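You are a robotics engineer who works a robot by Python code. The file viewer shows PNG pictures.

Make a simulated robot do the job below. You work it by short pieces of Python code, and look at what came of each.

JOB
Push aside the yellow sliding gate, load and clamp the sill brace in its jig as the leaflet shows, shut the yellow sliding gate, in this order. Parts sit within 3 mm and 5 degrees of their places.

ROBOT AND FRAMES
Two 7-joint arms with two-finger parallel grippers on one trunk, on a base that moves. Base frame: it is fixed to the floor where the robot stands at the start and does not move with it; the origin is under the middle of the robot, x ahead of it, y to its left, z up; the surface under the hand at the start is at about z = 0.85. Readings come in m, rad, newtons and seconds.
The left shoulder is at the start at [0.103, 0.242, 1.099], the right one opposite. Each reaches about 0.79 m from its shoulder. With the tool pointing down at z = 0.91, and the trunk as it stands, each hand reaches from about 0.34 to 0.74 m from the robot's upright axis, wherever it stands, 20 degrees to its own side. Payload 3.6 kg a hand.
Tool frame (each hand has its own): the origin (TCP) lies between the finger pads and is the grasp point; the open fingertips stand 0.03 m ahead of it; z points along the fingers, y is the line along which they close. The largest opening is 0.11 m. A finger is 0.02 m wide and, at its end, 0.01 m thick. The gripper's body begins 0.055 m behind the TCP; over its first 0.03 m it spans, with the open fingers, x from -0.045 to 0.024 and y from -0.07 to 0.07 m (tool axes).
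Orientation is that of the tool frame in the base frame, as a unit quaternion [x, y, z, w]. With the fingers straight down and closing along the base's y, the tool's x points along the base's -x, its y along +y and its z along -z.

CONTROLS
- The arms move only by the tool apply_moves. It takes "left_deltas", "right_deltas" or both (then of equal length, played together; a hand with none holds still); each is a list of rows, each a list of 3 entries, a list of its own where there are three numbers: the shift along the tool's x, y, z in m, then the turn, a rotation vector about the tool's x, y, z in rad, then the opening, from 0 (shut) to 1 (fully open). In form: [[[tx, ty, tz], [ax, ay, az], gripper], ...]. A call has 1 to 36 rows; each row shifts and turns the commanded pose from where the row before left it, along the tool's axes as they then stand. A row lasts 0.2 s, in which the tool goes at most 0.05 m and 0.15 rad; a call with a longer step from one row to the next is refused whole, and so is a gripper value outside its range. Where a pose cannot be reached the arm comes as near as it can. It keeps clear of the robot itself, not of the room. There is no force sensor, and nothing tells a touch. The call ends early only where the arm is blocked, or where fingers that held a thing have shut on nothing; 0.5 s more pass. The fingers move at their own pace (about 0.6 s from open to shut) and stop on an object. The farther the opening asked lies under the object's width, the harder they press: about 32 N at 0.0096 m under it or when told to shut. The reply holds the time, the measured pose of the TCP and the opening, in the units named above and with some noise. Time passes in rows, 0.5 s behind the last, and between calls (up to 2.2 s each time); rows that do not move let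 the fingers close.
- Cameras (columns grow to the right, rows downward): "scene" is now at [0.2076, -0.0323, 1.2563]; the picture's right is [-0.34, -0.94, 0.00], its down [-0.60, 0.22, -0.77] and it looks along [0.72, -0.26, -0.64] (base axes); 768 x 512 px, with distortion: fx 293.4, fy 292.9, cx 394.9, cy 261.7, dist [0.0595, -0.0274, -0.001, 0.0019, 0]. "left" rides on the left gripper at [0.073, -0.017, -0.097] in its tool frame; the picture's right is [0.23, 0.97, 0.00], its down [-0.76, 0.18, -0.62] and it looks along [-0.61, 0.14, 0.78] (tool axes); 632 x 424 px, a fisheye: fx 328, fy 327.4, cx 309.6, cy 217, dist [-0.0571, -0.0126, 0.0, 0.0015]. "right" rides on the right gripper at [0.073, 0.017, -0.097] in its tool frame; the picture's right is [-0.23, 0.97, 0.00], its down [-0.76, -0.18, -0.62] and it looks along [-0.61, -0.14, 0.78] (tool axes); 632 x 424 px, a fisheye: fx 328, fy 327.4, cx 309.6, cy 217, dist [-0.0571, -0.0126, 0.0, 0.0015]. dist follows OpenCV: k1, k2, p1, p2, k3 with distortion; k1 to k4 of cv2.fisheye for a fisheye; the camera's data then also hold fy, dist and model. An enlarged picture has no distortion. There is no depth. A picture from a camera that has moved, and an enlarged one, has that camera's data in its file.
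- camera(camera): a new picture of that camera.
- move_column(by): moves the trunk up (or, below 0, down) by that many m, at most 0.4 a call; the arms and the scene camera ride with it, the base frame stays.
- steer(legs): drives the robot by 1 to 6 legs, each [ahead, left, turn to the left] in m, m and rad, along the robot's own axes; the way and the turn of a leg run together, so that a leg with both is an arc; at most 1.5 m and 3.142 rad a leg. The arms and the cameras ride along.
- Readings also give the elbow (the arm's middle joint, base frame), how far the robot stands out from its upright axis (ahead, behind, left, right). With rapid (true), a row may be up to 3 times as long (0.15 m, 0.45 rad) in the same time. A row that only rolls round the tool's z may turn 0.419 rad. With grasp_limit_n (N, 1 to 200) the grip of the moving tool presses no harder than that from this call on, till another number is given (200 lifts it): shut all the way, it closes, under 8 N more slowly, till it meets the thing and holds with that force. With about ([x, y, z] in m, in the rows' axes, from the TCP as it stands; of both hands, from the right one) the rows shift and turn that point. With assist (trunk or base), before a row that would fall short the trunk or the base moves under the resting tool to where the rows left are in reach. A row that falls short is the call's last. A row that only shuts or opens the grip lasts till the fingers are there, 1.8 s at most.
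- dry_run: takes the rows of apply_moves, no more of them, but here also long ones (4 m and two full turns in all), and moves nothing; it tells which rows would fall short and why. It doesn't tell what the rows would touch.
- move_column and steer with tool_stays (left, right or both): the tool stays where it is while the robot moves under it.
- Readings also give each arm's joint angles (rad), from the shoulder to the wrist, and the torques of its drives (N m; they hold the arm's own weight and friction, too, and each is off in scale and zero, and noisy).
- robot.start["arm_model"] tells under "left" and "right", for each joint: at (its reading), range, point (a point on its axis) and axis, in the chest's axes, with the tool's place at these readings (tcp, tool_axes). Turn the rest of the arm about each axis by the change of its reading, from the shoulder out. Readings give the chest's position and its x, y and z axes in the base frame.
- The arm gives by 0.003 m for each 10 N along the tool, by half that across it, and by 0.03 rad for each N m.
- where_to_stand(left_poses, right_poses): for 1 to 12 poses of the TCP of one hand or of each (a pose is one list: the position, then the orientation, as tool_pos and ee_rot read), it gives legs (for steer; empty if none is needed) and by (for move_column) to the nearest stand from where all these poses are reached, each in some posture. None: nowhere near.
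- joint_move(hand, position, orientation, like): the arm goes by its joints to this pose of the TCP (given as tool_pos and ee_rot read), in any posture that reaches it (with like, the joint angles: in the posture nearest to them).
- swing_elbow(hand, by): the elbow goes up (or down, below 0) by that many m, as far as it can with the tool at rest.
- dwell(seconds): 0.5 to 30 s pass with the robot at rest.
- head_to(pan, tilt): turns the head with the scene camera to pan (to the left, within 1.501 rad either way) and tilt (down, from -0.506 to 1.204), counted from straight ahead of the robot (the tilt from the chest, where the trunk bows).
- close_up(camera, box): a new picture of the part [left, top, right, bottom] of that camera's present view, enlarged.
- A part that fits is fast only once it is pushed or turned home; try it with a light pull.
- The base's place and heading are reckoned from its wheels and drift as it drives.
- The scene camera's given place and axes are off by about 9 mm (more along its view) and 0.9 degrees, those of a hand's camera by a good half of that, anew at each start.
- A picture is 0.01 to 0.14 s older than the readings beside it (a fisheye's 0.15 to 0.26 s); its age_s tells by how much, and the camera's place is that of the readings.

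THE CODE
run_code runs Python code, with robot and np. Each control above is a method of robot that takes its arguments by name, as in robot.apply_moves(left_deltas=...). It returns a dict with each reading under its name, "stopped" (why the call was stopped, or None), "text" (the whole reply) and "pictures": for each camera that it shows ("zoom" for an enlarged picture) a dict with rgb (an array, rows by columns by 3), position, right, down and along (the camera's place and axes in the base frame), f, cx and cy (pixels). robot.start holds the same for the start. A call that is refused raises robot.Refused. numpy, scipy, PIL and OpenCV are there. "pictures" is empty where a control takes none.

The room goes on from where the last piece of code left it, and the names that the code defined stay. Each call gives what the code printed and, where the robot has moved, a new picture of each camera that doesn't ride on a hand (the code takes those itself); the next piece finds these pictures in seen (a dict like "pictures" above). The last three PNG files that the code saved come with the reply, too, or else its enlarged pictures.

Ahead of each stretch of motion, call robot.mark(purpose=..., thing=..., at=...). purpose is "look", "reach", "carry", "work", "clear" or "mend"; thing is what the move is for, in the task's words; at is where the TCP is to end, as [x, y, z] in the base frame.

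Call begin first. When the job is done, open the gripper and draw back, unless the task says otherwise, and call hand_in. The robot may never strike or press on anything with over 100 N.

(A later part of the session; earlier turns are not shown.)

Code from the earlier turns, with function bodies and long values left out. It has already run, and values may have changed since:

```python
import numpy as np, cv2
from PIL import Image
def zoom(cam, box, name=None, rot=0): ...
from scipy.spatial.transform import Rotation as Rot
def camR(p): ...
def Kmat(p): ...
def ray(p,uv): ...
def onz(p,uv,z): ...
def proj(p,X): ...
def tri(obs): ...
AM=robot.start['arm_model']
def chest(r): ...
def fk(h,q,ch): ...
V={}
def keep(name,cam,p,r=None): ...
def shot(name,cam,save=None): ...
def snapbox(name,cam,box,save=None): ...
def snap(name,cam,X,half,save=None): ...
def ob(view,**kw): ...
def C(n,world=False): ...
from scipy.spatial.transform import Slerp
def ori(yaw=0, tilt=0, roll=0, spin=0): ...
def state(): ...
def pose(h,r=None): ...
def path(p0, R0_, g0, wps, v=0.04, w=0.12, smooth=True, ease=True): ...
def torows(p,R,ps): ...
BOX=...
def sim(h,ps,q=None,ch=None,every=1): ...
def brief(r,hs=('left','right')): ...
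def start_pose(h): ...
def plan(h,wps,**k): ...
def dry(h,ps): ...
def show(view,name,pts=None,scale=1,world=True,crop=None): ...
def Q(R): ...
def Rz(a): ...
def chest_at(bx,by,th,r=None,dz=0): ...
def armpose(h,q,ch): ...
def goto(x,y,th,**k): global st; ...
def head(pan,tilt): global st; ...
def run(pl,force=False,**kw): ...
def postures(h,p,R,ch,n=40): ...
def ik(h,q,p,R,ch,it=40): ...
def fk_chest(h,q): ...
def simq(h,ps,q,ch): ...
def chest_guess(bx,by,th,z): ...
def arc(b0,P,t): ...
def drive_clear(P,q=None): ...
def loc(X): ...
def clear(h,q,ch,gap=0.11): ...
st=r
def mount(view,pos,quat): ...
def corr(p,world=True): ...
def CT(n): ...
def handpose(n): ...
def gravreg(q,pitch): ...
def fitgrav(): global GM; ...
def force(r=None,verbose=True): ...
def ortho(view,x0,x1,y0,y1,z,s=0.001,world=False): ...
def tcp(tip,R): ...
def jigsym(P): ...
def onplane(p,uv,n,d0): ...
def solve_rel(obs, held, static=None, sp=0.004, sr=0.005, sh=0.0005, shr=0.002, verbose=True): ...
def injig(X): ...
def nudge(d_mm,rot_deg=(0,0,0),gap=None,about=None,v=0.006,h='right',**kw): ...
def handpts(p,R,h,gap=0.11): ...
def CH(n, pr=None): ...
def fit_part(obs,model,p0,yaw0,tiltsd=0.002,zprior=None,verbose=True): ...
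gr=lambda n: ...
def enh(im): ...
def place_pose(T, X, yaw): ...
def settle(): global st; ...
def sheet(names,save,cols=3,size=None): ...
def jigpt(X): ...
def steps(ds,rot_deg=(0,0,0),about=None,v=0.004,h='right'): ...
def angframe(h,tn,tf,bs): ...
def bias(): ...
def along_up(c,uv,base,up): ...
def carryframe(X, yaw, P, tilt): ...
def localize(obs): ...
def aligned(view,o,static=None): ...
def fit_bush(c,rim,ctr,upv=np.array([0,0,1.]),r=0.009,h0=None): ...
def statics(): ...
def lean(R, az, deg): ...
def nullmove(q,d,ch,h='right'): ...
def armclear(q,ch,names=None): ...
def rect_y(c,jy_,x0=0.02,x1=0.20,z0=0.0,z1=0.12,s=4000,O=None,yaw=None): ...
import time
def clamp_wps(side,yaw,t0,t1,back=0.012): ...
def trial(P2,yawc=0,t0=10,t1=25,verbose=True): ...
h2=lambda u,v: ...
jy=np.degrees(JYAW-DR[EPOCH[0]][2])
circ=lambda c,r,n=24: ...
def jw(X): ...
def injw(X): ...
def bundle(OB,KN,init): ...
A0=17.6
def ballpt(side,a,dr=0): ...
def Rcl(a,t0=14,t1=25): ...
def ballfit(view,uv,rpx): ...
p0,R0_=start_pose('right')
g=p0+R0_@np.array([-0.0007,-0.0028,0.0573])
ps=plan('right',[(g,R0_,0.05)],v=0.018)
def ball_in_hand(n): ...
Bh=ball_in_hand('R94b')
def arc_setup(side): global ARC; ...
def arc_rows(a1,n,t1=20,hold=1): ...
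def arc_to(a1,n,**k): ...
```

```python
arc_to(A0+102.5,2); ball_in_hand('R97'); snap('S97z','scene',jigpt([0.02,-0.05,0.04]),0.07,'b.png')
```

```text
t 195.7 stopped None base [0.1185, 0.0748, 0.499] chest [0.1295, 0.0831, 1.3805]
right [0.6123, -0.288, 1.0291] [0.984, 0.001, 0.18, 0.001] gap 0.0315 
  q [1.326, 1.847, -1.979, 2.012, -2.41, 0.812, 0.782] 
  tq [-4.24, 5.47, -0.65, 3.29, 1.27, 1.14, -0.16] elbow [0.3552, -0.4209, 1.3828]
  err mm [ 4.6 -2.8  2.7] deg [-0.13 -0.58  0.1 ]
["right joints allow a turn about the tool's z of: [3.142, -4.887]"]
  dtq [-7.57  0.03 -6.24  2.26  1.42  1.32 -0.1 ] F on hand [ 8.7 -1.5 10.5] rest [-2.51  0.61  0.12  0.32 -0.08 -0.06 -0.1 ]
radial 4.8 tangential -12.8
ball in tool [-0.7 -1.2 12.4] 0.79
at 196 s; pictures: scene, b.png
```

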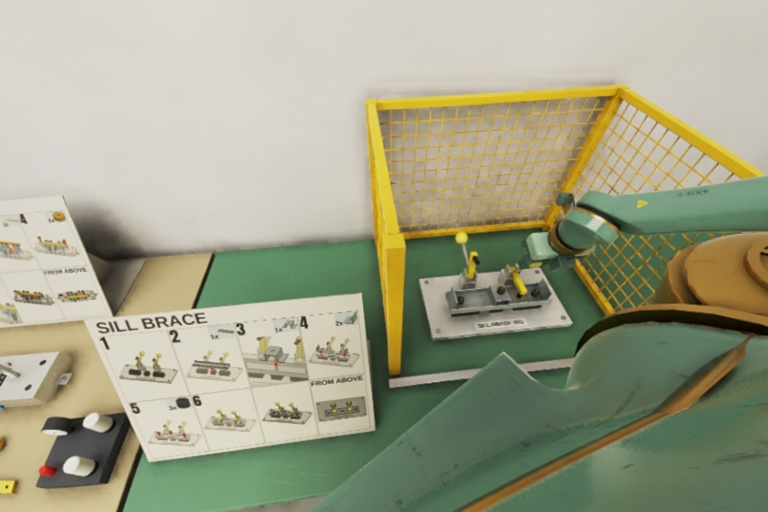

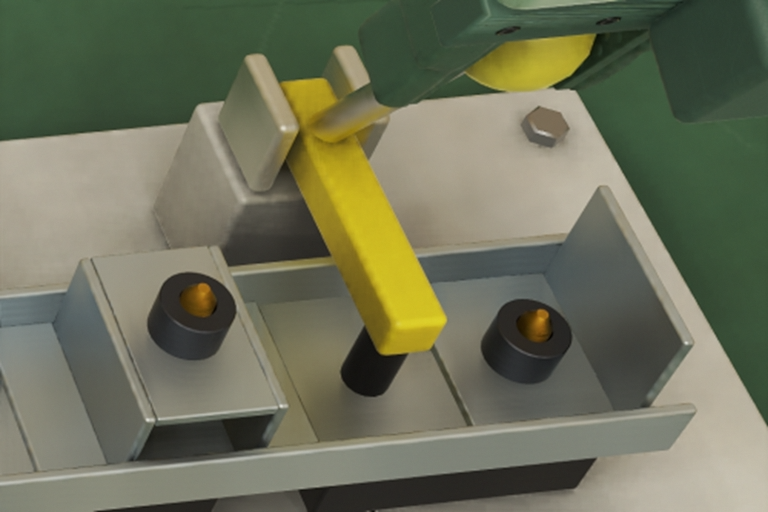

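```python
c=C('S97z'); n_=Rz(np.radians(jy))@[0,1,0]
for nm,uv,y in [('pad',(367,373),-0.0566),('pinR',(541,313),-0.0958),('pinM',(205,287),0),('arm front top',(416,321),-0.0566),('arm back top',(304,80),-0.0566)]:
    print(nm,injig(onplane(c,uv,n_,n_@jigpt([0,y,0]))))
print('pad on z3',injig(onz(c,(367,373),jigpt([0,0,0.003])[2])),'pinR',injig(onz(c,(541,313),jigpt([0,0,0.0248])[2])))
BOX['armR']=[[0.61,-0.289,0.89],[0.70,-0.273,0.93]]; BOX['ballR']=[[0.616,-0.298,0.93],[0.68,-0.265,1.033]]
pr,Rr=pose('right'); p0,R0_=start_pose('right')
rel=pr+[0,0.001,0]; up=rel-0.055*R0_[:,2]
ps1=[((p0+rel)/2,R0_,0.036),(rel,R0_,0.056)]+path(rel,R0_,0.056,[(up,R0_,0.056)],v=0.025)
Rb=Rcl(A0); gb=ballpt(1,A0)-0.010*Rb[:,2]+[-0.006,0.007,0.0015]; hov=gb-0.06*Rb[:,2]
ps2=path(up,R0_,0.056,[(up+[0.04,0.04,0.012],Rcl(60),0.056),(hov+[-0.02,0,0.04],Rb,0.056),(hov,Rb,0.056)],v=0.035)
sim('right',ps1+ps2); dry('right',ps1+ps2)
```

```text
pad [ -0.3 -56.6   6. ]
pinR [  0.2 -95.8  25. ]
pinM [-1.   0.  53.6]
arm front top [ -5.8 -56.6  36.7]
arm back top [ 68.9 -56.6  39.5]
pad on z3 [  1.5 -58.3   3. ] pinR [  0.3 -95.9  24.8]
0 [ 0.61  -0.286  1.028] [ 1.32  1.84 -1.98  2.01 -2.41  0.81  0.79] 0.0 el [ 0.36 -0.42  1.38] (0.005, 'ballR', 'hand')
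1 [ 0.612 -0.287  1.029] [ 1.32  1.84 -1.98  2.01 -2.4   0.82  0.77] 0.0 el [ 0.36 -0.42  1.38] (0.015, 'ballR', 'hand')
2 [ 0.609 -0.287  1.038] [ 1.32  1.86 -1.95  2.03 -2.39  0.84  0.75] 0.0 el [ 0.35 -0.42  1.39] (0.015, 'ballR', 'hand')
3 [ 0.603 -0.287  1.055] [ 1.32  1.91 -1.9   2.08 -2.37  0.89  0.7 ] 0.0 el [ 0.34 -0.42  1.39] (0.015, 'ballR', 'hand')
4 [ 0.597 -0.287  1.072] [ 1.32  1.96 -1.85  2.13 -2.35  0.94  0.65] 0.0 el [ 0.32 -0.43  1.4 ] (0.019, 'ballR', 'hand')
5 [ 0.593 -0.287  1.081] [ 1.31  1.98 -1.83  2.15 -2.34  0.96  0.63] 0.0 el [ 0.32 -0.43  1.4 ] (0.025, 'ballR', 'hand')
6 [ 0.605 -0.276  1.084] [ 1.32  1.94 -1.8   2.14 -2.33  1.01  0.63] 0.0 el [ 0.33 -0.42  1.4 ] (0.02, 'ballR', 'hand')
7 [ 0.628 -0.254  1.088] [ 1.33  1.84 -1.75  2.1  -2.32  1.09  0.63] 0.0 el [ 0.36 -0.42  1.39] (0.024, 'ballR', 'hand')
8 [ 0.652 -0.233  1.087] [ 1.34  1.74 -1.73  2.02 -2.3   1.15  0.63] 0.0 el [ 0.39 -0.41  1.38] (0.023, 'ballR', 'hand')
9 [ 0.677 -0.214  1.08 ] [ 1.34  1.62 -1.72  1.93 -2.28  1.18  0.62] 0.0 el [ 0.42 -0.39  1.37] (0.03, 'ballR', 'hand')
10 [ 0.702 -0.195  1.072] [ 1.35  1.51 -1.71  1.82 -2.25  1.2   0.6 ] 0.0 el [ 0.45 -0.37  1.36] (0.047, 'armL', 'hand')
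11 [ 0.724 -0.18   1.059] [ 1.34  1.41 -1.71  1.7  -2.21  1.19  0.58] 0.0 el [ 0.47 -0.35  1.36] (0.054, 'armL', 'hand')
12 [ 0.743 -0.173  1.038] [ 1.31  1.32 -1.72  1.57 -2.16  1.13  0.56] 0.0 el [ 0.49 -0.33  1.35] (0.038, 'ballL', 'hand')
13 [ 0.75  -0.173  1.024] [ 1.28  1.29 -1.73  1.51 -2.14  1.09  0.56] 0.0 el [ 0.5  -0.32  1.34] (0.025, 'ballL', 'hand')
every row is in reach
at 196 s; pictures: scene
```

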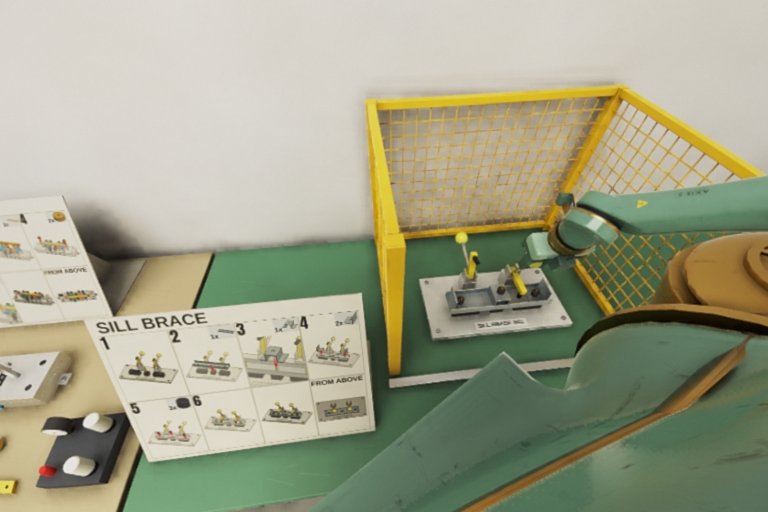

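```python
robot.mark(purpose='clear',thing='right toggle clamp',at=[float(x) for x in up])
run({'right':ps1})
robot.mark(purpose='reach',thing="left toggle clamp's ball",at=[float(x) for x in gb])
run({'right':ps2+[ps2[-1]]}); force()
shot('R98','right','a.png'); snap('S98z','scene',jigpt([0.03,-0.04,0.05]),0.09,'b.png')
o,d,al,fr=ballfit('R98',(298,139),30); Xb=o+d*0.016/np.sin(al); print(Xb,fr)
snap('R98z','right',jigpt([0.03,-0.057,0.04]),0.07,'c.png')
```

```text
t 197.3 stopped None base [0.1183, 0.0749, 0.497] chest [0.1291, 0.0827, 1.3787]
right [0.5937, -0.291, 1.0794] [0.984, 0.001, 0.176, 0.001] gap 0.0565 
  q [1.293, 1.983, -1.815, 2.147, -2.33, 0.949, 0.63] 
  tq [0.88, 6.07, 6.19, 0.41, -0.17, -0.31, -0.1] elbow [0.32, -0.4283, 1.4028]
  err mm [ 0.3 -4.  -1.3] deg [-0.13 -0.13  0.1 ]
["right joints allow a turn about the tool's z of: [3.142, -4.887]"]
t 199.4 stopped None base [0.1183, 0.0749, 0.497] chest [0.1285, 0.0833, 1.3804]
right [0.7512, -0.1753, 1.0242] [0.992, 0.0, 0.123, -0.001] gap 0.0565 
  q [1.286, 1.29, -1.733, 1.503, -2.129, 1.084, 0.55] 
  tq [14.8, 6.33, 6.84, 0.32, -0.21, -0.24, -0.06] elbow [0.4947, -0.3249, 1.3435]
  err mm [ 0.9 -2.4  0.5] deg [ 0.11 -0.14  0.02]
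["right joints allow a turn about the tool's z of: [2.443, -3.665]"]
  dtq [ 0.68  0.56  0.23  0.12 -0.09 -0.09  0.  ] F on hand [-0.2  0.1 -1. ] rest [ 0.2   0.4  -0.14  0.23 -0.02 -0.02  0.  ]
[-0.0013 -0.001   0.0704] 0.9861111111111112
at 199 s; pictures: scene, a.png, b.png, c.png
```

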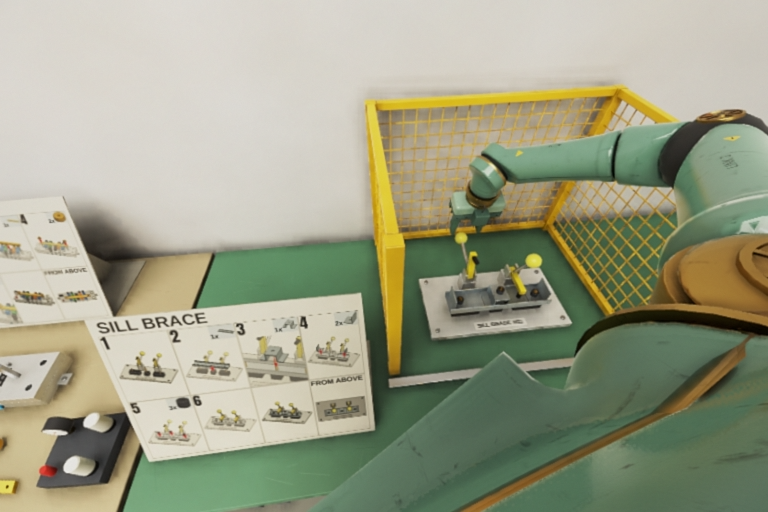

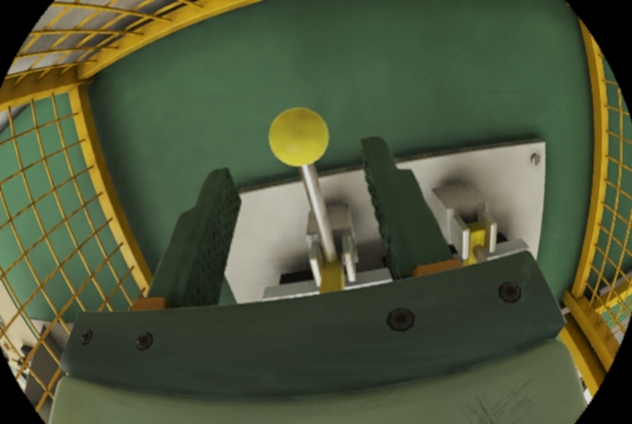

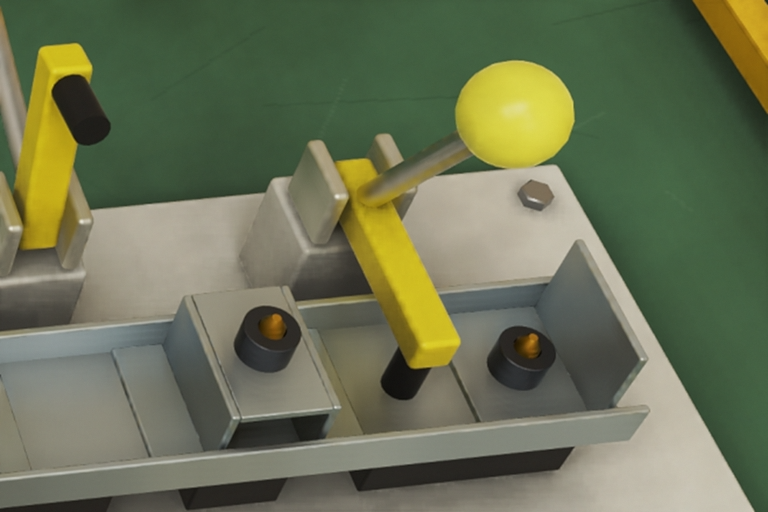

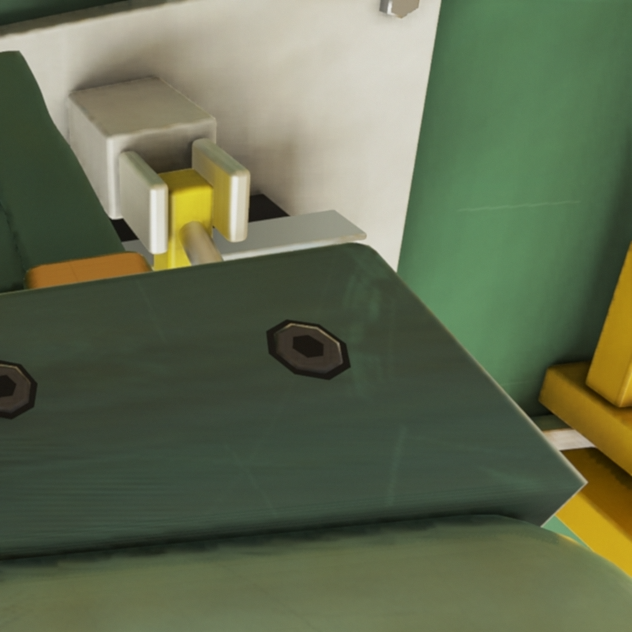

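```python
o3,d3,al3,fr=ballfit('S98z',(515,114),56); t=(n_@jigpt([0,-0.0569,0])-n_@o3)/(n_@d3); X=injig(o3+t*d3); print('right ball',X,np.degrees(np.arctan2(X[2]-31.7,X[0]-63.5))-A0)
p0,R0_=start_pose('right'); g=p0+R0_@(Xb-[0,0,0.010])
ps=plan('right',[(g,R0_,0.05)],v=0.018)
run({'right':ps+[(g,R0_,0.0),(g,R0_,0.0)]}); F=force()
Bh=ball_in_hand('R99')
assert abs(st['right_finger_gap']-0.0315)<0.002 and abs(Bh[0])<0.003 and abs(Bh[2]-0.011)<0.004 and np.linalg.norm(F)<12
arc_setup(1); ARC['off'][1]+=0.0003*F[1]
robot.mark(purpose='work',thing='left toggle clamp',at=[float(x) for x in arc_rows(A0+102,3)[-1][0]])
arc_to(A0+101.5,16,t1=19); ball_in_hand('R100'); Image.fromarray(V['R100']['rgb']).save('a.png'); snap('S100z','scene',jigpt([0.02,0.0,0.04]),0.10,'b.png'); snap('R100z','right',jigpt([0.01,-0.057,0.02]),0.05,'c.png')
```

```text
right ball [ 13.1 -56.9 127.5] 100.14867986980673
t 201.5 stopped None base [0.1182, 0.0748, 0.497] chest [0.1286, 0.083, 1.3803]
right [0.7643, -0.1751, 0.9639] [0.993, -0.001, 0.121, 0.0] gap 0.0317 
  q [1.154, 1.154, -1.724, 1.285, -2.047, 0.929, 0.539] 
  tq [17.94, 6.0, 6.89, 0.73, -0.06, -0.5, -0.09] elbow [0.5103, -0.2971, 1.3121]
  err mm [ 0.6 -3.2 -0.9] deg [ 0.01  0.11 -0.11]
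["right joints allow a turn about the tool's z of: [2.618, -3.665]"]
  dtq [ 2.41 -1.63  1.12  0.85  0.04 -0.35 -0.03] F on hand [-0.5 -2.1 -2.4] rest [ 0.74 -0.63 -0.22  0.21 -0.08  0.03 -0.03]
ball in tool [-0.4 -0.8  9.1] 0.79
{'side': 1, 'off': array([-0.0074,  0.0088,  0.0011]), 'Bh': array([-0.0004, -0.0008,  0.0091]), 'a': 17.6}
t 205.1 stopped None base [0.1185, 0.0748, 0.497] chest [0.1294, 0.0835, 1.3814]
right [0.6117, -0.1758, 1.0283] [0.986, -0.002, 0.17, 0.001] gap 0.0317 
  q [1.134, 1.588, -1.758, 2.145, -2.648, 1.091, 1.094] 
  tq [2.6, 3.26, 2.05, 4.0, 1.18, -0.23, -0.07] elbow [0.4272, -0.3845, 1.3645]
  err mm [ 2.5 -3.3  3. ] deg [-0.08 -0.49 -0.24]
["right joints allow a turn about the tool's z of: [1.92, -4.014]"]
  dtq [-5.03 -4.53 -3.34  2.11  1.39 -0.11 -0.01] F on hand [ 3.7 -4.8 11.4] rest [-1.36 -1.02  0.39  0.08 -0.03  0.06 -0.01]
radial 8.2 tangential -8.8
ball in tool [ 0.1 -1.1 10.7] 0.78
at 205 s; pictures: scene, a.png, b.png, c.png
```

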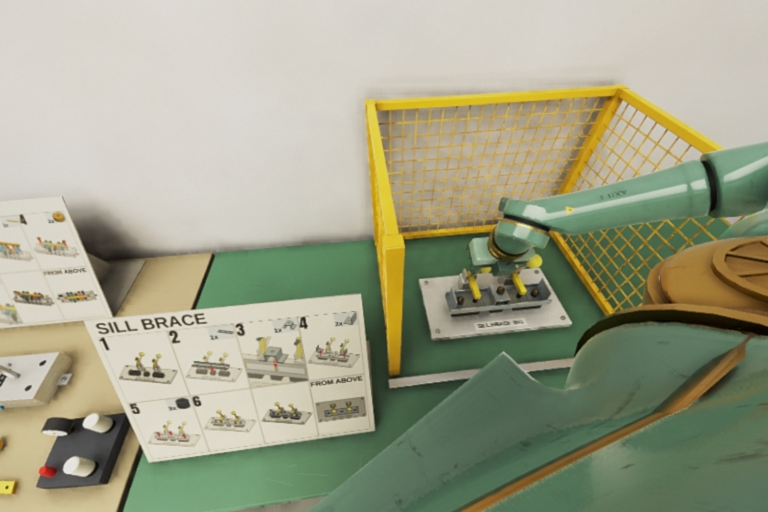

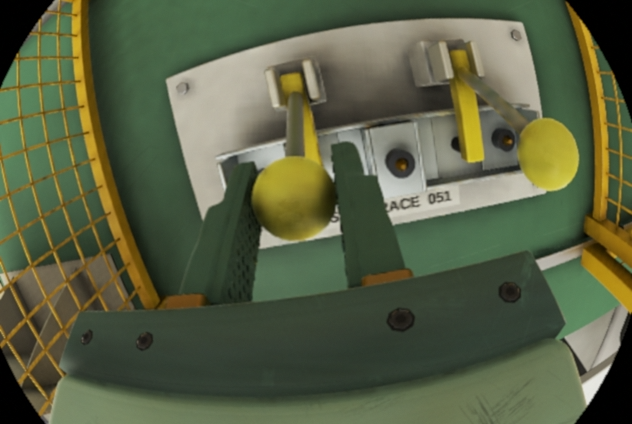

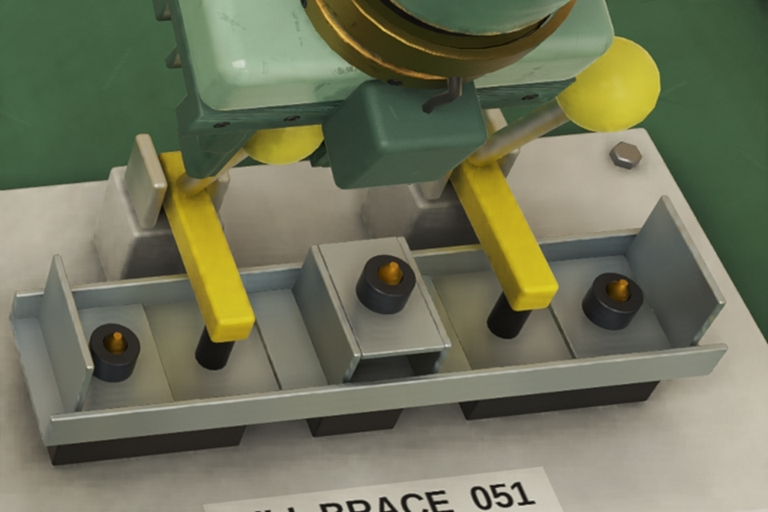

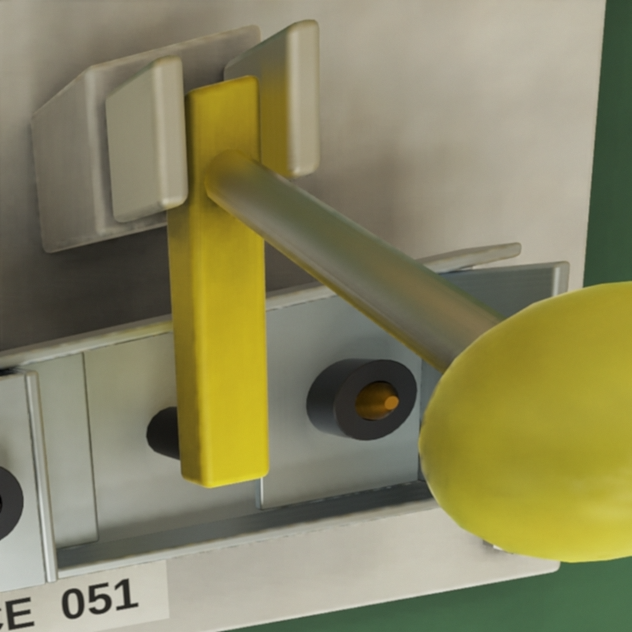

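```python
pb=pose('right')[0]
ARC['off']+=np.array([-0.0008,-0.001,0.0016])
arc_to(A0+97.5,1,t1=19); print('moved',(pose('right')[0]-pb)*1000)
snap('S101z','scene',jigpt([0.02,0.0,0.04]),0.10,'b.png')
FP=[np.array([x,y,0.0]) for x in (-0.35,-0.55) for y in (-0.25,0.05,0.35)]
for n,v in V.items():
    try: c=C(n,True)
    except Exception: continue
    H,W=v['rgb'].shape[:2]; k=0
    for X in FP:
        if (X-c['position'])@c['along']>0.5*np.linalg.norm(X-c['position']):
            u=proj(c,X)[0]; k+= 0<u[0]<W and 0<u[1]<(H if v['cam']=='scene' else 300)
    if k: print(n,k,end='; ')
```

```text
t 205.7 stopped None base [0.1181, 0.075, 0.497] chest [0.1281, 0.0838, 1.3793]
right [0.6121, -0.1758, 1.0285] [0.987, -0.002, 0.163, 0.0] gap 0.0317 
  q [1.138, 1.583, -1.752, 2.131, -2.616, 1.091, 1.07] 
  tq [10.8, 8.08, 7.77, 1.11, -1.06, -0.25, -0.11] elbow [0.4229, -0.3839, 1.3682]
  err mm [-3.  -2.3 -1.8] deg [ 0.04  0.12 -0.22]
["right joints allow a turn about the tool's z of: [1.92, -4.014]"]
  dtq [ 3.02  0.34  2.3  -0.72 -0.86 -0.13 -0.05] F on hand [-2.6  1.3 -6.1] rest [ 0.61 -0.97 -0.13  0.12 -0.05  0.06 -0.05]
radial -4.4 tangential 5.0
moved [0.4 0.  0.2]
L0body 1; R19 2; R23 2; R32 1; R59w 2; R80 6; R81 6; R83 4; R84 6; R87 1; R88w 4; R88cl 4; R88 4; R91 3;
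at 206 s; pictures: scene, b.png
```

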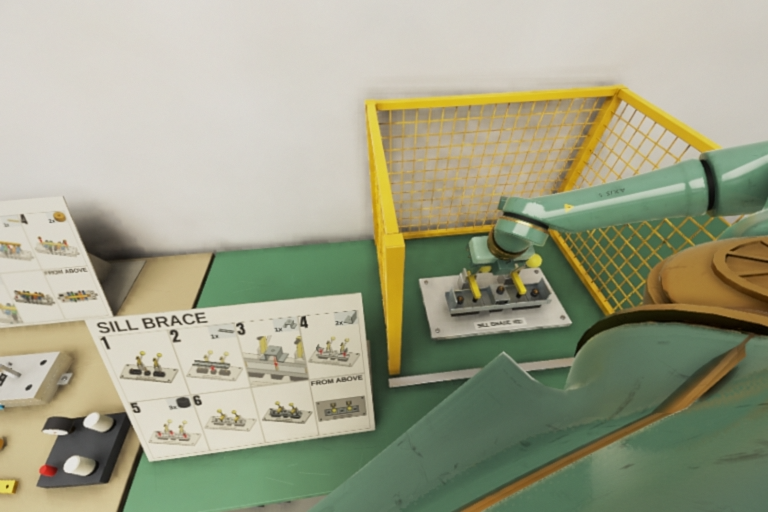

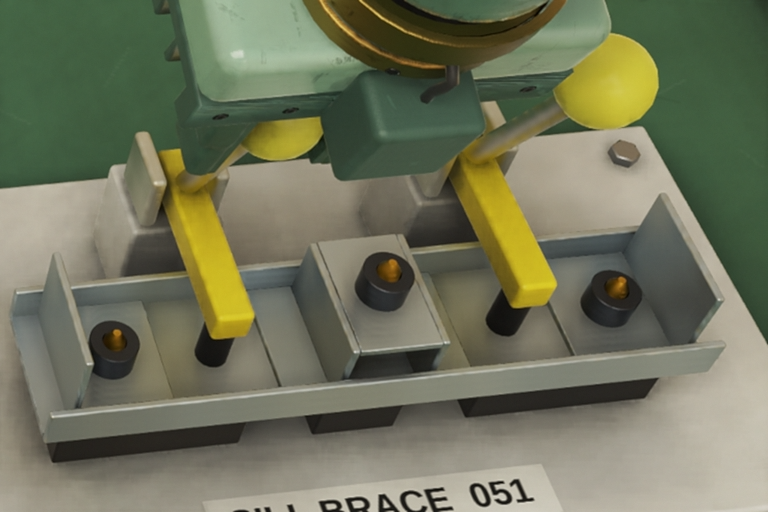

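```python
FP=[np.array([x,y,0.0]) for x in (-0.3,-0.45,-0.6) for y in (-0.3,-0.1,0.1,0.3,0.5)]
show('R81','a.png',FP,scale=2); show('R88','b.png',FP,scale=2)
print(np.array(AM['right']['range']), fk('right',st['right_joint angles'],chest_at(0,0,0))[2].round(3))
snap('L101h','left',loc([0.41,-0.48,1.07]),0.15,'c.png')
```

```text
[[-1.1519  2.9671]
 [-0.4014  2.5656]
 [-2.5656  2.5656]
 [ 0.0349  2.5133]
 [-2.8623  2.8623]
 [-2.8623  2.8623]
 [-3.002   3.002 ]] [[ 0.032 -0.171  1.379]
 [ 0.033 -0.239  1.379]
 [ 0.032 -0.332  1.379]
 [ 0.053 -0.551  1.363]
 [ 0.128 -0.528  1.307]
 [ 0.262 -0.426  1.207]
 [ 0.277 -0.434  1.155]]
at 206 s; pictures: a.png, b.png, c.png
```

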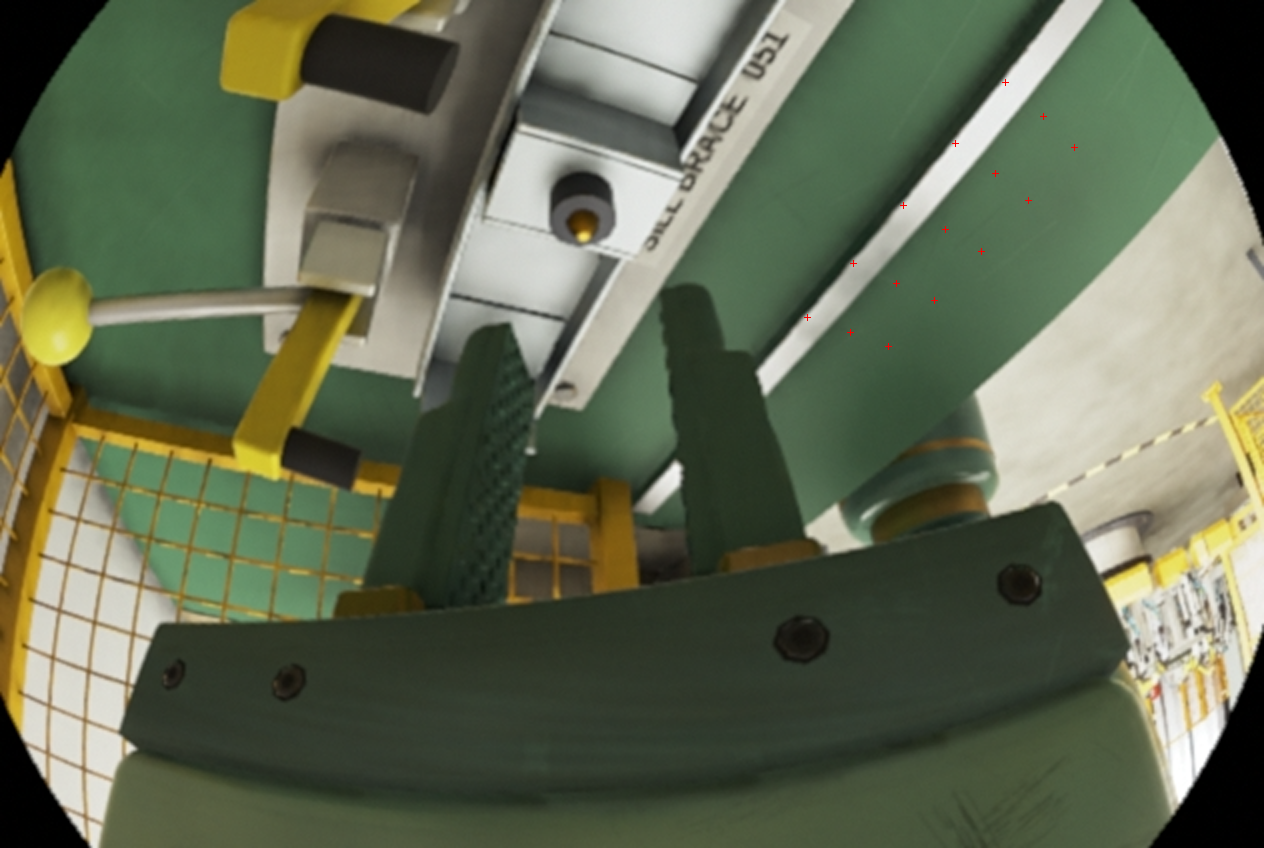

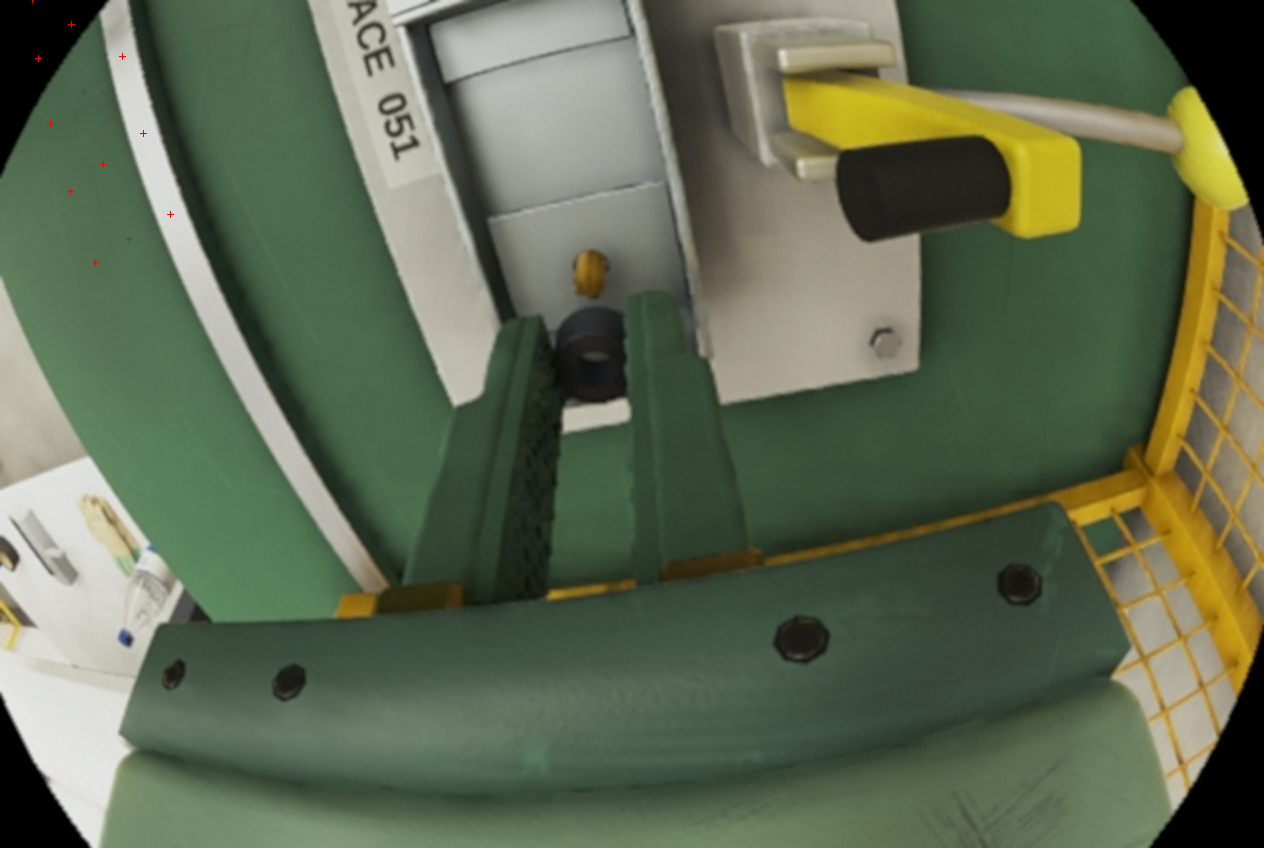

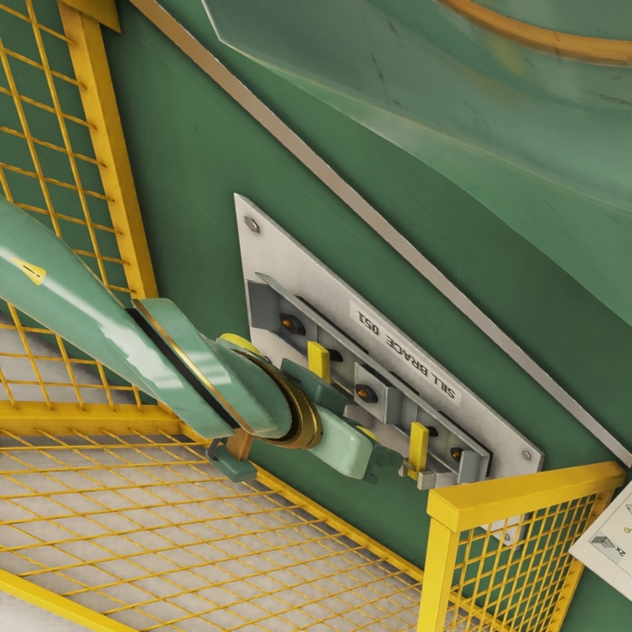

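```python
BOX['armL']=[[0.61,-0.175,0.89],[0.70,-0.159,0.93]]; BOX['ballL']=[[0.616,-0.184,0.93],[0.68,-0.151,1.033]]
lim=np.array(AM['right']['range'])
def simn(ps,q,ch,gate=None):
    worst=(9,); jm=np.ones(7)*9; em=0; dq=0; g0=BOX['gate']; Q_=[]
    for i,(p,R,g) in enumerate(ps):
        qn,e=ik('right',q,p,R,ch); dq=max(dq,abs(qn-q).max()); q=qn; Q_.append(q)
        if gate is not None: BOX['gate']=[g0[0],[0.467,gate[i],1.272]]
        worst=min(worst,clear('right',q,ch,g)); jm=np.minimum(jm,np.minimum(q-lim[:,0],lim[:,1]-q)); em=max(em,e)
    BOX['gate']=g0
    return q,worst,jm,em,dq,np.array(Q_)
pr,Rr=pose('right'); p0,R0_=start_pose('right'); rel=pr+[0,0.002,0]; up=rel-0.055*R0_[:,2]
ps1=[(rel,R0_,0.056)]+path(rel,R0_,0.056,[(up,R0_,0.056)],v=0.025)
qup=simn(ps1,np.array(st['right_joint angles']),chest(st))[0]
def Rg(flip,yaw,tilt): return ori(-180+yaw,-tilt) if flip else ori(yaw,tilt)
def gtrial(P,flip,y0,y1,tilt,z,verbose=False):
    H0=loc([0.397,-0.481,z]); H1=loc([0.394,0.048,z]); ch=chest_at(*P)
    Ra=Rg(flip,y0,tilt); q=qup; dc=drive_clear(P,q)
    a,A=fk('right',q,ch)[:2]; pre=H0-0.075*Rz(np.radians(y0))@[1,0,0]+[0,0,0.02]
    ps=path(a,A,0.056,[([0.34,max(a[1],-0.33),z+0.02],Slerp([0,1],Rot.from_matrix([A,Ra]))(0.6).as_matrix(),0.056),(pre,Ra,0.06)])
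    r1=simn(ps,q,ch); hb=BOX.pop('handle')
    try:
        ps=path(pre,Ra,0.06,[(H0,Ra,0.06)]); r2=simn(ps,r1[0],ch)
        T=np.linspace(0,1,19); ps=[(H0+(H1-H0)*t,Rg(flip,y0+(y1-y0)*t,tilt),0.02) for t in T]; r3=simn(ps,r2[0],ch,gate=-0.465+0.529*T)
    finally: BOX['handle']=hb
    rs=[r1,r2,r3]
    if verbose:
        print('drive',dc,a.round(3))
        for r in rs: print(r[0].round(2),r[1],r[2].round(2),round(r[3],3),round(r[4],2))
        print(r3[5].round(2))
    return min(r[2].min() for r in rs),min([dc]+[r[1] for r in rs]),max(r[3] for r in rs),r3[4],abs(np.diff(r3[5],axis=0)).sum()
out=[]; t00=time.time()
for P in [(-0.02,0.05,0),(-0.02,0.05,15),(-0.1,0.05,0),(-0.1,0.05,15),(-0.15,0.05,10),(-0.15,0.03,25),(-0.2,0.03,20)]:
  for flip in (0,1):
    for y0,y1 in [(0,0),(-20,20),(0,30),(15,15)]:
      for tilt,z in [(30,1.11),(45,1.09),(60,1.07)]:
        r=gtrial(P,flip,y0,y1,tilt,z); out.append((r,P,flip,y0,y1,tilt))
print(time.time()-t00)
out.sort(key=lambda o:-o[0][0])
for o in out[:30]: print(round(o[0][0],2),o[0][1],np.round(o[0][2:],2),o[1:])
```

```text
22.764018297195435
0.26 (0.0, 'gate', 'hand') [0.  0.1 3.8] ((-0.2, 0.03, 20), 1, 0, 30, 30)
0.26 (0.0, 'gate', 'hand') [0.   0.09 3.75] ((-0.15, 0.05, 10), 1, 0, 30, 30)
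0.24 (0.0, 'gate', 'hand') [0.   0.09 3.71] ((-0.1, 0.05, 0), 1, 0, 30, 30)
0.22 (0.0, 'gate', 'hand') [0.   0.08 3.15] ((-0.2, 0.03, 20), 1, -20, 20, 30)
0.21 (0.0, 'gate', 'hand') [0.   0.17 5.39] ((-0.2, 0.03, 20), 1, 15, 15, 30)
0.2 (0.011, 'gate', 'hand') [0.   0.08 3.24] ((-0.2, 0.03, 20), 0, -20, 20, 30)
0.18 (0.011, 'gate', 'hand') [0.   0.08 3.14] ((-0.15, 0.05, 10), 0, -20, 20, 30)
0.17 (0.0, 'gate', 'hand') [0.   0.08 3.14] ((-0.15, 0.05, 10), 1, -20, 20, 30)
0.17 (0.0, 'gate', 'hand') [0.   0.12 4.63] ((-0.15, 0.03, 25), 1, 0, 30, 30)
0.16 (0.0, 'gate', 'hand') [0.   0.16 5.31] ((-0.15, 0.05, 10), 1, 15, 15, 30)
0.15 (0.0, 'gate', 'hand') [0.   0.19 8.05] ((-0.15, 0.03, 25), 0, 15, 15, 60)
0.14 (0.0, 'gate', 'hand') [ 0.    1.02 10.55] ((-0.1, 0.05, 0), 0, 15, 15, 60)
0.13 (0.0, 'gate', 'hand') [0.   0.08 3.15] ((-0.1, 0.05, 0), 1, -20, 20, 30)
0.12 (0.0, 'gate', 'hand') [0.   0.11 4.53] ((-0.1, 0.05, 15), 1, 0, 30, 30)
0.11 (0.0, 'gate', 'hand') [0.   0.15 5.24] ((-0.1, 0.05, 0), 1, 15, 15, 30)
0.11 (0.0, 'gate', 'hand') [0.   0.16 5.06] ((-0.2, 0.03, 20), 1, 0, 0, 30)
0.09 (0.0, 'gate', 'hand') [0.   0.09 3.7 ] ((-0.15, 0.03, 25), 1, -20, 20, 30)
0.06 (0.0, 'gate', 'hand') [0.   0.15 5.03] ((-0.15, 0.05, 10), 1, 0, 0, 30)
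0.04 (0.0, 'gate', 'hand') [0.   0.18 6.47] ((-0.15, 0.03, 25), 1, 15, 15, 30)
0.03 (0.0, 'gate', 'hand') [0.   0.09 3.7 ] ((-0.1, 0.05, 15), 1, -20, 20, 30)
0.03 (0.0, 'gate', 'hand') [0.   0.1  4.42] ((-0.02, 0.05, 0), 1, 0, 30, 30)
0.01 (0.0, 'gate', 'hand') [0.   0.14 4.98] ((-0.1, 0.05, 0), 1, 0, 0, 30)
0.01 (0.019, 'gate', 'hand') [0.35 0.12 4.15] ((-0.02, 0.05, 0), 0, 0, 0, 30)
0.01 (0.016, 'handle', 'hand') [0.34 0.18 4.41] ((-0.02, 0.05, 0), 0, 0, 0, 45)
0.01 (0.009, 'gate', 'hand') [0.   0.27 7.79] ((-0.02, 0.05, 0), 0, 0, 0, 60)
0.01 (0.029, 'ballL', 'hand') [0.41 0.12 1.73] ((-0.02, 0.05, 0), 0, -20, 20, 30)
0.01 (0.024, 'gate', 'hand') [0.42 0.08 1.39] ((-0.02, 0.05, 0), 0, -20, 20, 45)
0.01 (0.013, 'gate', 'hand') [0.42 0.12 1.43] ((-0.02, 0.05, 0), 0, -20, 20, 60)
0.01 (-0.047, 'gate', 'wrist') [0.14 0.33 6.35] ((-0.02, 0.05, 0), 0, 0, 30, 30)
0.01 (0.0, 'gate', 'hand') [ 0.12  1.71 11.34] ((-0.02, 0.05, 0), 0, 0, 30, 45)
at 206 s; pictures: none, as the robot has not moved
```

```python
def gposes(flip,y0,y1,t0,t1,z,T):
    H0=loc([0.397,-0.481,z]); H1=loc([0.394,0.048,z]); out=[]
    for t in T:
        R=Rg(flip,y0+(y1-y0)*t,t0+(t1-t0)*t); out.append((H0+(H1-H0)*t-0.010*R[:,2],R,0.02))
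    return out
def gtrial(P,flip,y0,y1,t0,t1,z,verbose=False):
    ch=chest_at(*P); T=np.linspace(0,1,13); G=gposes(flip,y0,y1,t0,t1,z,T); H0,Ra,_=G[0]; q=qup
    a,A=fk('right',q,ch)[:2]; pre=H0-0.06*Rz(np.radians(y0))@[1,0,0]+[0,0,0.02]
    ps=path(a,A,0.056,[([min(0.33,a[0]),max(a[1],-0.33),z+0.02],Slerp([0,1],Rot.from_matrix([A,Ra]))(0.7).as_matrix(),0.056),(pre,Ra,0.06)],v=0.05,w=0.2)
    r1=simn(ps,q,ch)
    if r1[3]>0.002 and not verbose: return None
    hb=BOX.pop('handle')
    try:
        r2=simn(path(pre,Ra,0.06,[(H0,Ra,0.06)]),r1[0],ch); r3=simn(G,r2[0],ch,gate=-0.465+0.529*T)
    finally: BOX['handle']=hb
    rs=[r1,r2,r3]
    wr=min(np.linalg.norm(fk('right',q,ch)[2][5][:2]-P[:2]) for q in r3[5])
    if verbose:
        print('drive',drive_clear(P,qup),a.round(3))
        for r in rs: print(r[0].round(2),r[1],r[2].round(2),round(r[3],3),round(r[4],2))
        print(r3[5].round(2))
    return min(r[2].min() for r in rs),min([r[1] for r in rs]),max(r[3] for r in rs),r3[4],abs(np.diff(r3[5],axis=0)).sum(),wr
rng=np.random.default_rng(0); out=[]; t00=time.time()
while time.time()-t00<50:
    P=(round(rng.uniform(-0.33,0.0),2),round(rng.uniform(-0.15,0.15),2),int(rng.uniform(-25,30))); flip=int(rng.random()<0.7); y0=int(rng.uniform(-25,15)); y1=int(rng.uniform(0,30)); t0=int(rng.uniform(35,85)); z=round(rng.uniform(1.03,1.11),2)
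    r=gtrial(P,flip,y0,y1,t0,t0,z)
    if r and r[2]<0.002: out.append((r,P,flip,y0,y1,t0,z))
out.sort(key=lambda o:-min(o[0][0]/0.3,o[0][1][0]/0.02,(o[0][5]-0.2)/0.1))
print(len(out))
for o in out[:25]: print(round(o[0][0],2),o[0][1],np.round(o[0][2:],2),o[1:])
```

```text
26
0.24 (0.015, 'gate', 'hand') [0.   0.23 4.57 0.34] ((-0.06, 0.14, -18), 0, 3, 22, 54, 1.03)
0.12 (0.011, 'gate', 'hand') [0.   0.49 8.25 0.54] ((-0.27, 0.11, 15), 1, 12, 22, 44, 1.11)
0.11 (0.01, 'gate', 'hand') [0.   0.33 5.41 0.49] ((-0.21, 0.13, 0), 1, -8, 17, 39, 1.06)
0.09 (0.007, 'gate', 'hand') [0.   0.21 4.27 0.45] ((-0.17, 0.06, 4), 1, 1, 26, 40, 1.09)
0.08 (0.013, 'gate', 'hand') [ 0.    0.82 14.68  0.38] ((-0.11, 0.14, 25), 0, 9, 7, 42, 1.08)
0.1 (0.005, 'gate', 'hand') [0.   0.15 3.21 0.44] ((-0.16, 0.1, -2), 1, -20, 17, 37, 1.09)
0.12 (0.004, 'gate', 'hand') [0.   0.26 5.26 0.48] ((-0.18, 0.15, 11), 1, -7, 23, 38, 1.08)
0.16 (0.004, 'gate', 'hand') [0.   0.25 4.44 0.47] ((-0.17, 0.15, -4), 1, -9, 24, 38, 1.09)
0.01 (0.017, 'gate', 'hand') [0.   0.43 6.82 0.44] ((-0.18, 0.09, -12), 1, -8, 5, 39, 1.08)
0.01 (0.012, 'gate', 'hand') [ 0.    0.54 10.03  0.3 ] ((-0.04, -0.01, 25), 0, 11, 3, 38, 1.04)
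0.01 (0.013, 'gate', 'hand') [0.   0.22 6.52 0.28] ((-0.05, 0.1, -3), 1, 7, 20, 76, 1.09)
0.01 (0.013, 'gate', 'hand') [0.   0.15 2.83 0.4 ] ((-0.14, 0.15, -1), 0, -21, 26, 82, 1.05)
0.01 (0.016, 'gate', 'hand') [0.   0.33 5.63 0.29] ((-0.08, 0.1, -17), 0, -6, 9, 71, 1.1)
0.01 (0.011, 'gate', 'hand') [0.   0.27 6.72 0.39] ((-0.12, 0.1, -9), 1, 11, 21, 45, 1.11)
0.01 (0.009, 'gate', 'hand') [0.   0.24 4.79 0.41] ((-0.14, -0.02, 11), 1, -8, 10, 37, 1.11)
0.01 (0.011, 'gate', 'hand') [0.   0.7  9.66 0.47] ((-0.22, 0.13, 14), 1, 12, 9, 50, 1.03)
0.01 (0.014, 'gate', 'hand') [0.   0.53 6.05 0.44] ((-0.18, 0.14, -7), 1, -16, 13, 47, 1.09)
0.01 (0.009, 'gate', 'hand') [0.   0.82 7.59 0.36] ((-0.14, -0.02, 8), 0, 14, 16, 57, 1.09)
0.01 (0.01, 'gate', 'hand') [0.   0.53 9.11 0.3 ] ((-0.08, 0.12, -1), 1, 11, 4, 65, 1.07)
0.01 (0.014, 'gate', 'hand') [0.   0.16 4.82 0.4 ] ((-0.13, 0.11, 5), 0, 4, 29, 52, 1.07)
0.01 (0.014, 'gate', 'hand') [ 0.    0.71 11.34  0.23] ((-0.01, 0.12, -2), 1, 5, 3, 65, 1.09)
0.01 (0.014, 'gate', 'hand') [0.   0.48 6.34 0.47] ((-0.19, 0.14, 3), 1, -6, 29, 55, 1.11)
0.01 (0.015, 'gate', 'hand') [0.   0.15 3.68 0.3 ] ((-0.07, 0.06, -24), 0, -2, 28, 80, 1.09)
0.01 (0.011, 'gate', 'hand') [0.   0.43 8.74 0.39] ((-0.12, 0.1, -21), 1, 11, 27, 53, 1.08)
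0.1 (0.0, 'gate', 'hand') [0.   0.17 3.54 0.43] ((-0.13, 0.12, -8), 1, -10, 26, 36, 1.1)
at 206 s; pictures: none, as the robot has not moved
```

```python
out=[]; t00=time.time(); n=0
while time.time()-t00<45:
    P=(round(rng.uniform(-0.2,-0.02),2),round(rng.uniform(-0.05,0.15),2),int(rng.uniform(-25,20))); y0=int(rng.uniform(-25,5)); y1=int(rng.uniform(0,28)); t0=int(rng.uniform(22,40)); z=round(rng.uniform(1.08,1.125),3)
    r=gtrial(P,0,y0,y1,t0,t0,z); n+=1
    if r and r[2]<0.002: out.append((r,P,0,y0,y1,t0,z))
out.sort(key=lambda o:-min(o[0][0]/0.3,o[0][1][0]/0.02,(o[0][5]-0.2)/0.1))
print(n,len(out))
for o in out[:20]: print(round(o[0][0],2),o[0][1],np.round(o[0][2:],2),o[1:])
```

```text
696 27
0.06 (0.017, 'gate', 'hand') [0.   0.13 3.41 0.49] ((-0.19, -0.02, 11), 0, -20, 2, 25, 1.091)
0.06 (0.016, 'gate', 'hand') [0.   0.15 3.38 0.47] ((-0.16, 0.09, 7), 0, -23, 15, 25, 1.084)
0.02 (0.011, 'rack', 'upper') [0.   0.14 3.25 0.47] ((-0.16, -0.03, 6), 0, -23, 1, 23, 1.091)
0.01 (0.015, 'gate', 'hand') [0.   0.12 4.08 0.41] ((-0.11, 0.07, 14), 0, -21, 27, 30, 1.098)
0.01 (0.015, 'gate', 'hand') [0.   0.15 3.88 0.4 ] ((-0.09, 0.14, 5), 0, -24, 20, 31, 1.105)
0.01 (0.016, 'gate', 'hand') [0.   0.13 3.77 0.39] ((-0.08, 0.02, 11), 0, -21, 27, 26, 1.083)
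0.01 (0.016, 'gate', 'hand') [0.   0.12 4.36 0.44] ((-0.15, 0.05, 19), 0, -19, 19, 30, 1.115)
0.01 (0.016, 'gate', 'hand') [0.   0.22 5.55 0.34] ((-0.03, 0.12, 8), 0, -24, 13, 26, 1.097)
0.01 (0.016, 'gate', 'hand') [0.   0.97 7.55 0.33] ((-0.03, 0.07, 13), 0, -23, 4, 26, 1.084)
0.01 (0.014, 'gate', 'hand') [0.   0.15 4.65 0.46] ((-0.18, 0.11, 17), 0, -20, 19, 39, 1.109)
0.01 (0.016, 'gate', 'hand') [0.   0.14 4.53 0.46] ((-0.17, 0.07, 17), 0, -21, 1, 28, 1.109)
0.01 (0.014, 'gate', 'hand') [0.   0.22 5.52 0.37] ((-0.06, 0.14, 6), 0, -23, 26, 37, 1.121)
0.01 (0.018, 'gate', 'hand') [0.   0.17 5.44 0.42] ((-0.12, 0.08, 18), 0, -15, 12, 26, 1.103)
0.01 (0.018, 'gate', 'hand') [0.   0.36 5.1  0.51] ((-0.19, 0.1, -7), 0, -11, 27, 24, 1.118)
0.01 (0.016, 'gate', 'hand') [0.   0.37 6.8  0.42] ((-0.13, 0.12, 19), 0, -18, 2, 32, 1.117)
0.01 (0.017, 'gate', 'hand') [0.   0.13 4.   0.4 ] ((-0.1, -0.0, 12), 0, -19, 13, 25, 1.108)
0.01 (0.016, 'gate', 'hand') [0.   0.23 5.51 0.42] ((-0.13, 0.09, 18), 0, -18, 13, 30, 1.088)
0.01 (0.017, 'gate', 'hand') [0.   0.17 4.82 0.47] ((-0.18, 0.12, 19), 0, -11, 21, 37, 1.117)
0.01 (0.017, 'gate', 'hand') [0.   0.13 3.68 0.44] ((-0.15, -0.02, 12), 0, -17, 5, 27, 1.086)
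0.01 (0.015, 'gate', 'hand') [0.   0.12 3.77 0.44] ((-0.15, 0.04, 15), 0, -22, 19, 32, 1.099)
at 206 s; pictures: none, as the robot has not moved
```

```python
def gtrial(P,dz,y0,y1,t0,t1,z,verbose=False):
    T=np.linspace(0,1,13); G=gposes(1,y0,y1,t0,t1,z,T); H0,Ra,_=G[0]; q=qup
    a,A=fk('right',q,chest_at(*P))[:2]
    for d in np.linspace(0,dz,6)[1:]: q,e=ik('right',q,a,A,chest_at(*P,dz=d))
    ch=chest_at(*P,dz=dz); pre=H0-0.06*Rz(np.radians(y0))@[1,0,0]+[0,0,0.02]
    ps=path(a,A,0.056,[([min(0.33,a[0]),max(a[1],-0.33),z+0.02],Slerp([0,1],Rot.from_matrix([A,Ra]))(0.3).as_matrix(),0.056),(pre,Ra,0.06)],v=0.05,w=0.2)
    r1=simn(ps,q,ch)
    if r1[3]>0.002 and not verbose: return None
    hb=BOX.pop('handle')
    try:
        r2=simn(path(pre,Ra,0.06,[(H0,Ra,0.06)]),r1[0],ch); r3=simn(G,r2[0],ch,gate=-0.465+0.529*T)
    finally: BOX['handle']=hb
    rs=[r1,r2,r3]
    wr=min(np.linalg.norm(fk('right',q,ch)[2][5][:2]-P[:2]) for q in r3[5])
    if verbose:
        print('drive',drive_clear(P,qup),a.round(3),q.round(2))
        for r in rs: print(r[0].round(2),r[1],r[2].round(2),round(r[3],3),round(r[4],2))
        print(r3[5].round(2))
    return min(r[2].min() for r in rs),min([r[1] for r in rs]),max(r[3] for r in rs),r3[4],abs(np.diff(r3[5],axis=0)).sum(),wr
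out=[]; t00=time.time(); n=0
while time.time()-t00<45:
    P=(round(rng.uniform(-0.2,-0.02),2),round(rng.uniform(-0.05,0.15),2),int(rng.uniform(-20,25))); y0=int(rng.uniform(-15,10)); y1=int(rng.uniform(0,22)); t0=int(rng.uniform(44,65)); z=round(rng.uniform(1.06,1.12),3); dz=round(rng.uniform(-0.3,-0.05),2)
    r=gtrial(P,dz,y0,y1,t0,t0,z); n+=1
    if r and r[2]<0.002: out.append((r,P,dz,y0,y1,t0,z))
out.sort(key=lambda o:-min(o[0][0]/0.3,o[0][1][0]/0.02,(o[0][5]-0.2)/0.1))
print(n,len(out))
for o in out[:20]: print(round(o[0][0],2),o[0][1],np.round(o[0][2:],2),o[1:])
```

```text
1131 387
0.25 (0.016, 'gate', 'hand') [0.   0.16 4.13 0.42] ((-0.16, 0.09, 23), -0.28, 2, 19, 47, 1.107)
0.21 (0.016, 'gate', 'hand') [0.   0.14 4.06 0.39] ((-0.14, 0.08, 6), -0.28, 1, 20, 49, 1.11)
0.21 (0.016, 'gate', 'hand') [0.   0.18 3.27 0.43] ((-0.16, 0.14, -4), -0.29, -10, 20, 47, 1.089)
0.2 (0.016, 'gate', 'hand') [0.   0.17 4.43 0.42] ((-0.16, 0.12, 13), -0.24, 0, 18, 52, 1.113)
0.26 (0.013, 'gate', 'hand') [0.   0.24 4.93 0.41] ((-0.13, 0.15, -2), -0.29, 8, 19, 49, 1.093)
0.19 (0.015, 'gate', 'hand') [0.   0.14 4.05 0.42] ((-0.17, 0.05, 12), -0.29, 4, 20, 48, 1.104)
0.18 (0.016, 'gate', 'hand') [0.   0.17 4.25 0.45] ((-0.19, 0.12, 12), -0.24, -2, 17, 48, 1.068)
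0.21 (0.012, 'gate', 'hand') [0.   0.18 5.02 0.38] ((-0.12, 0.12, -4), -0.27, 8, 20, 53, 1.071)
0.18 (0.017, 'gate', 'hand') [0.   0.15 3.86 0.43] ((-0.17, 0.09, 5), -0.25, -4, 16, 46, 1.1)
0.18 (0.015, 'gate', 'hand') [0.   0.15 4.3  0.31] ((-0.04, 0.14, -6), -0.27, -12, 10, 44, 1.103)
0.17 (0.016, 'gate', 'hand') [0.   0.21 5.18 0.43] ((-0.16, 0.14, 24), -0.23, 3, 11, 45, 1.106)
0.17 (0.016, 'gate', 'hand') [0.   0.22 3.66 0.4 ] ((-0.13, 0.15, -15), -0.26, -10, 13, 45, 1.089)
0.17 (0.015, 'gate', 'hand') [0.   0.2  4.8  0.42] ((-0.14, 0.14, 15), -0.2, 5, 20, 45, 1.115)
0.16 (0.018, 'gate', 'hand') [0.   0.18 3.8  0.44] ((-0.18, 0.11, -4), -0.23, -4, 14, 44, 1.083)
0.16 (0.016, 'gate', 'hand') [0.   0.17 4.59 0.4 ] ((-0.13, 0.14, 12), -0.22, -3, 20, 51, 1.082)
0.16 (0.016, 'gate', 'hand') [0.   0.14 4.68 0.32] ((-0.07, 0.06, 0), -0.27, 1, 18, 48, 1.111)
0.15 (0.016, 'gate', 'hand') [0.   0.16 5.27 0.3 ] ((-0.05, 0.09, 0), -0.3, 4, 11, 46, 1.089)
0.15 (0.016, 'gate', 'hand') [0.   0.14 4.42 0.42] ((-0.17, 0.03, 23), -0.22, 4, 20, 45, 1.097)
0.15 (0.017, 'gate', 'hand') [0.   0.14 4.17 0.38] ((-0.13, 0.08, 12), -0.29, -3, 15, 48, 1.114)
0.15 (0.016, 'gate', 'hand') [0.   0.16 4.26 0.43] ((-0.17, 0.1, 19), -0.2, -2, 20, 48, 1.102)
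at 206 s; pictures: none, as the robot has not moved
```

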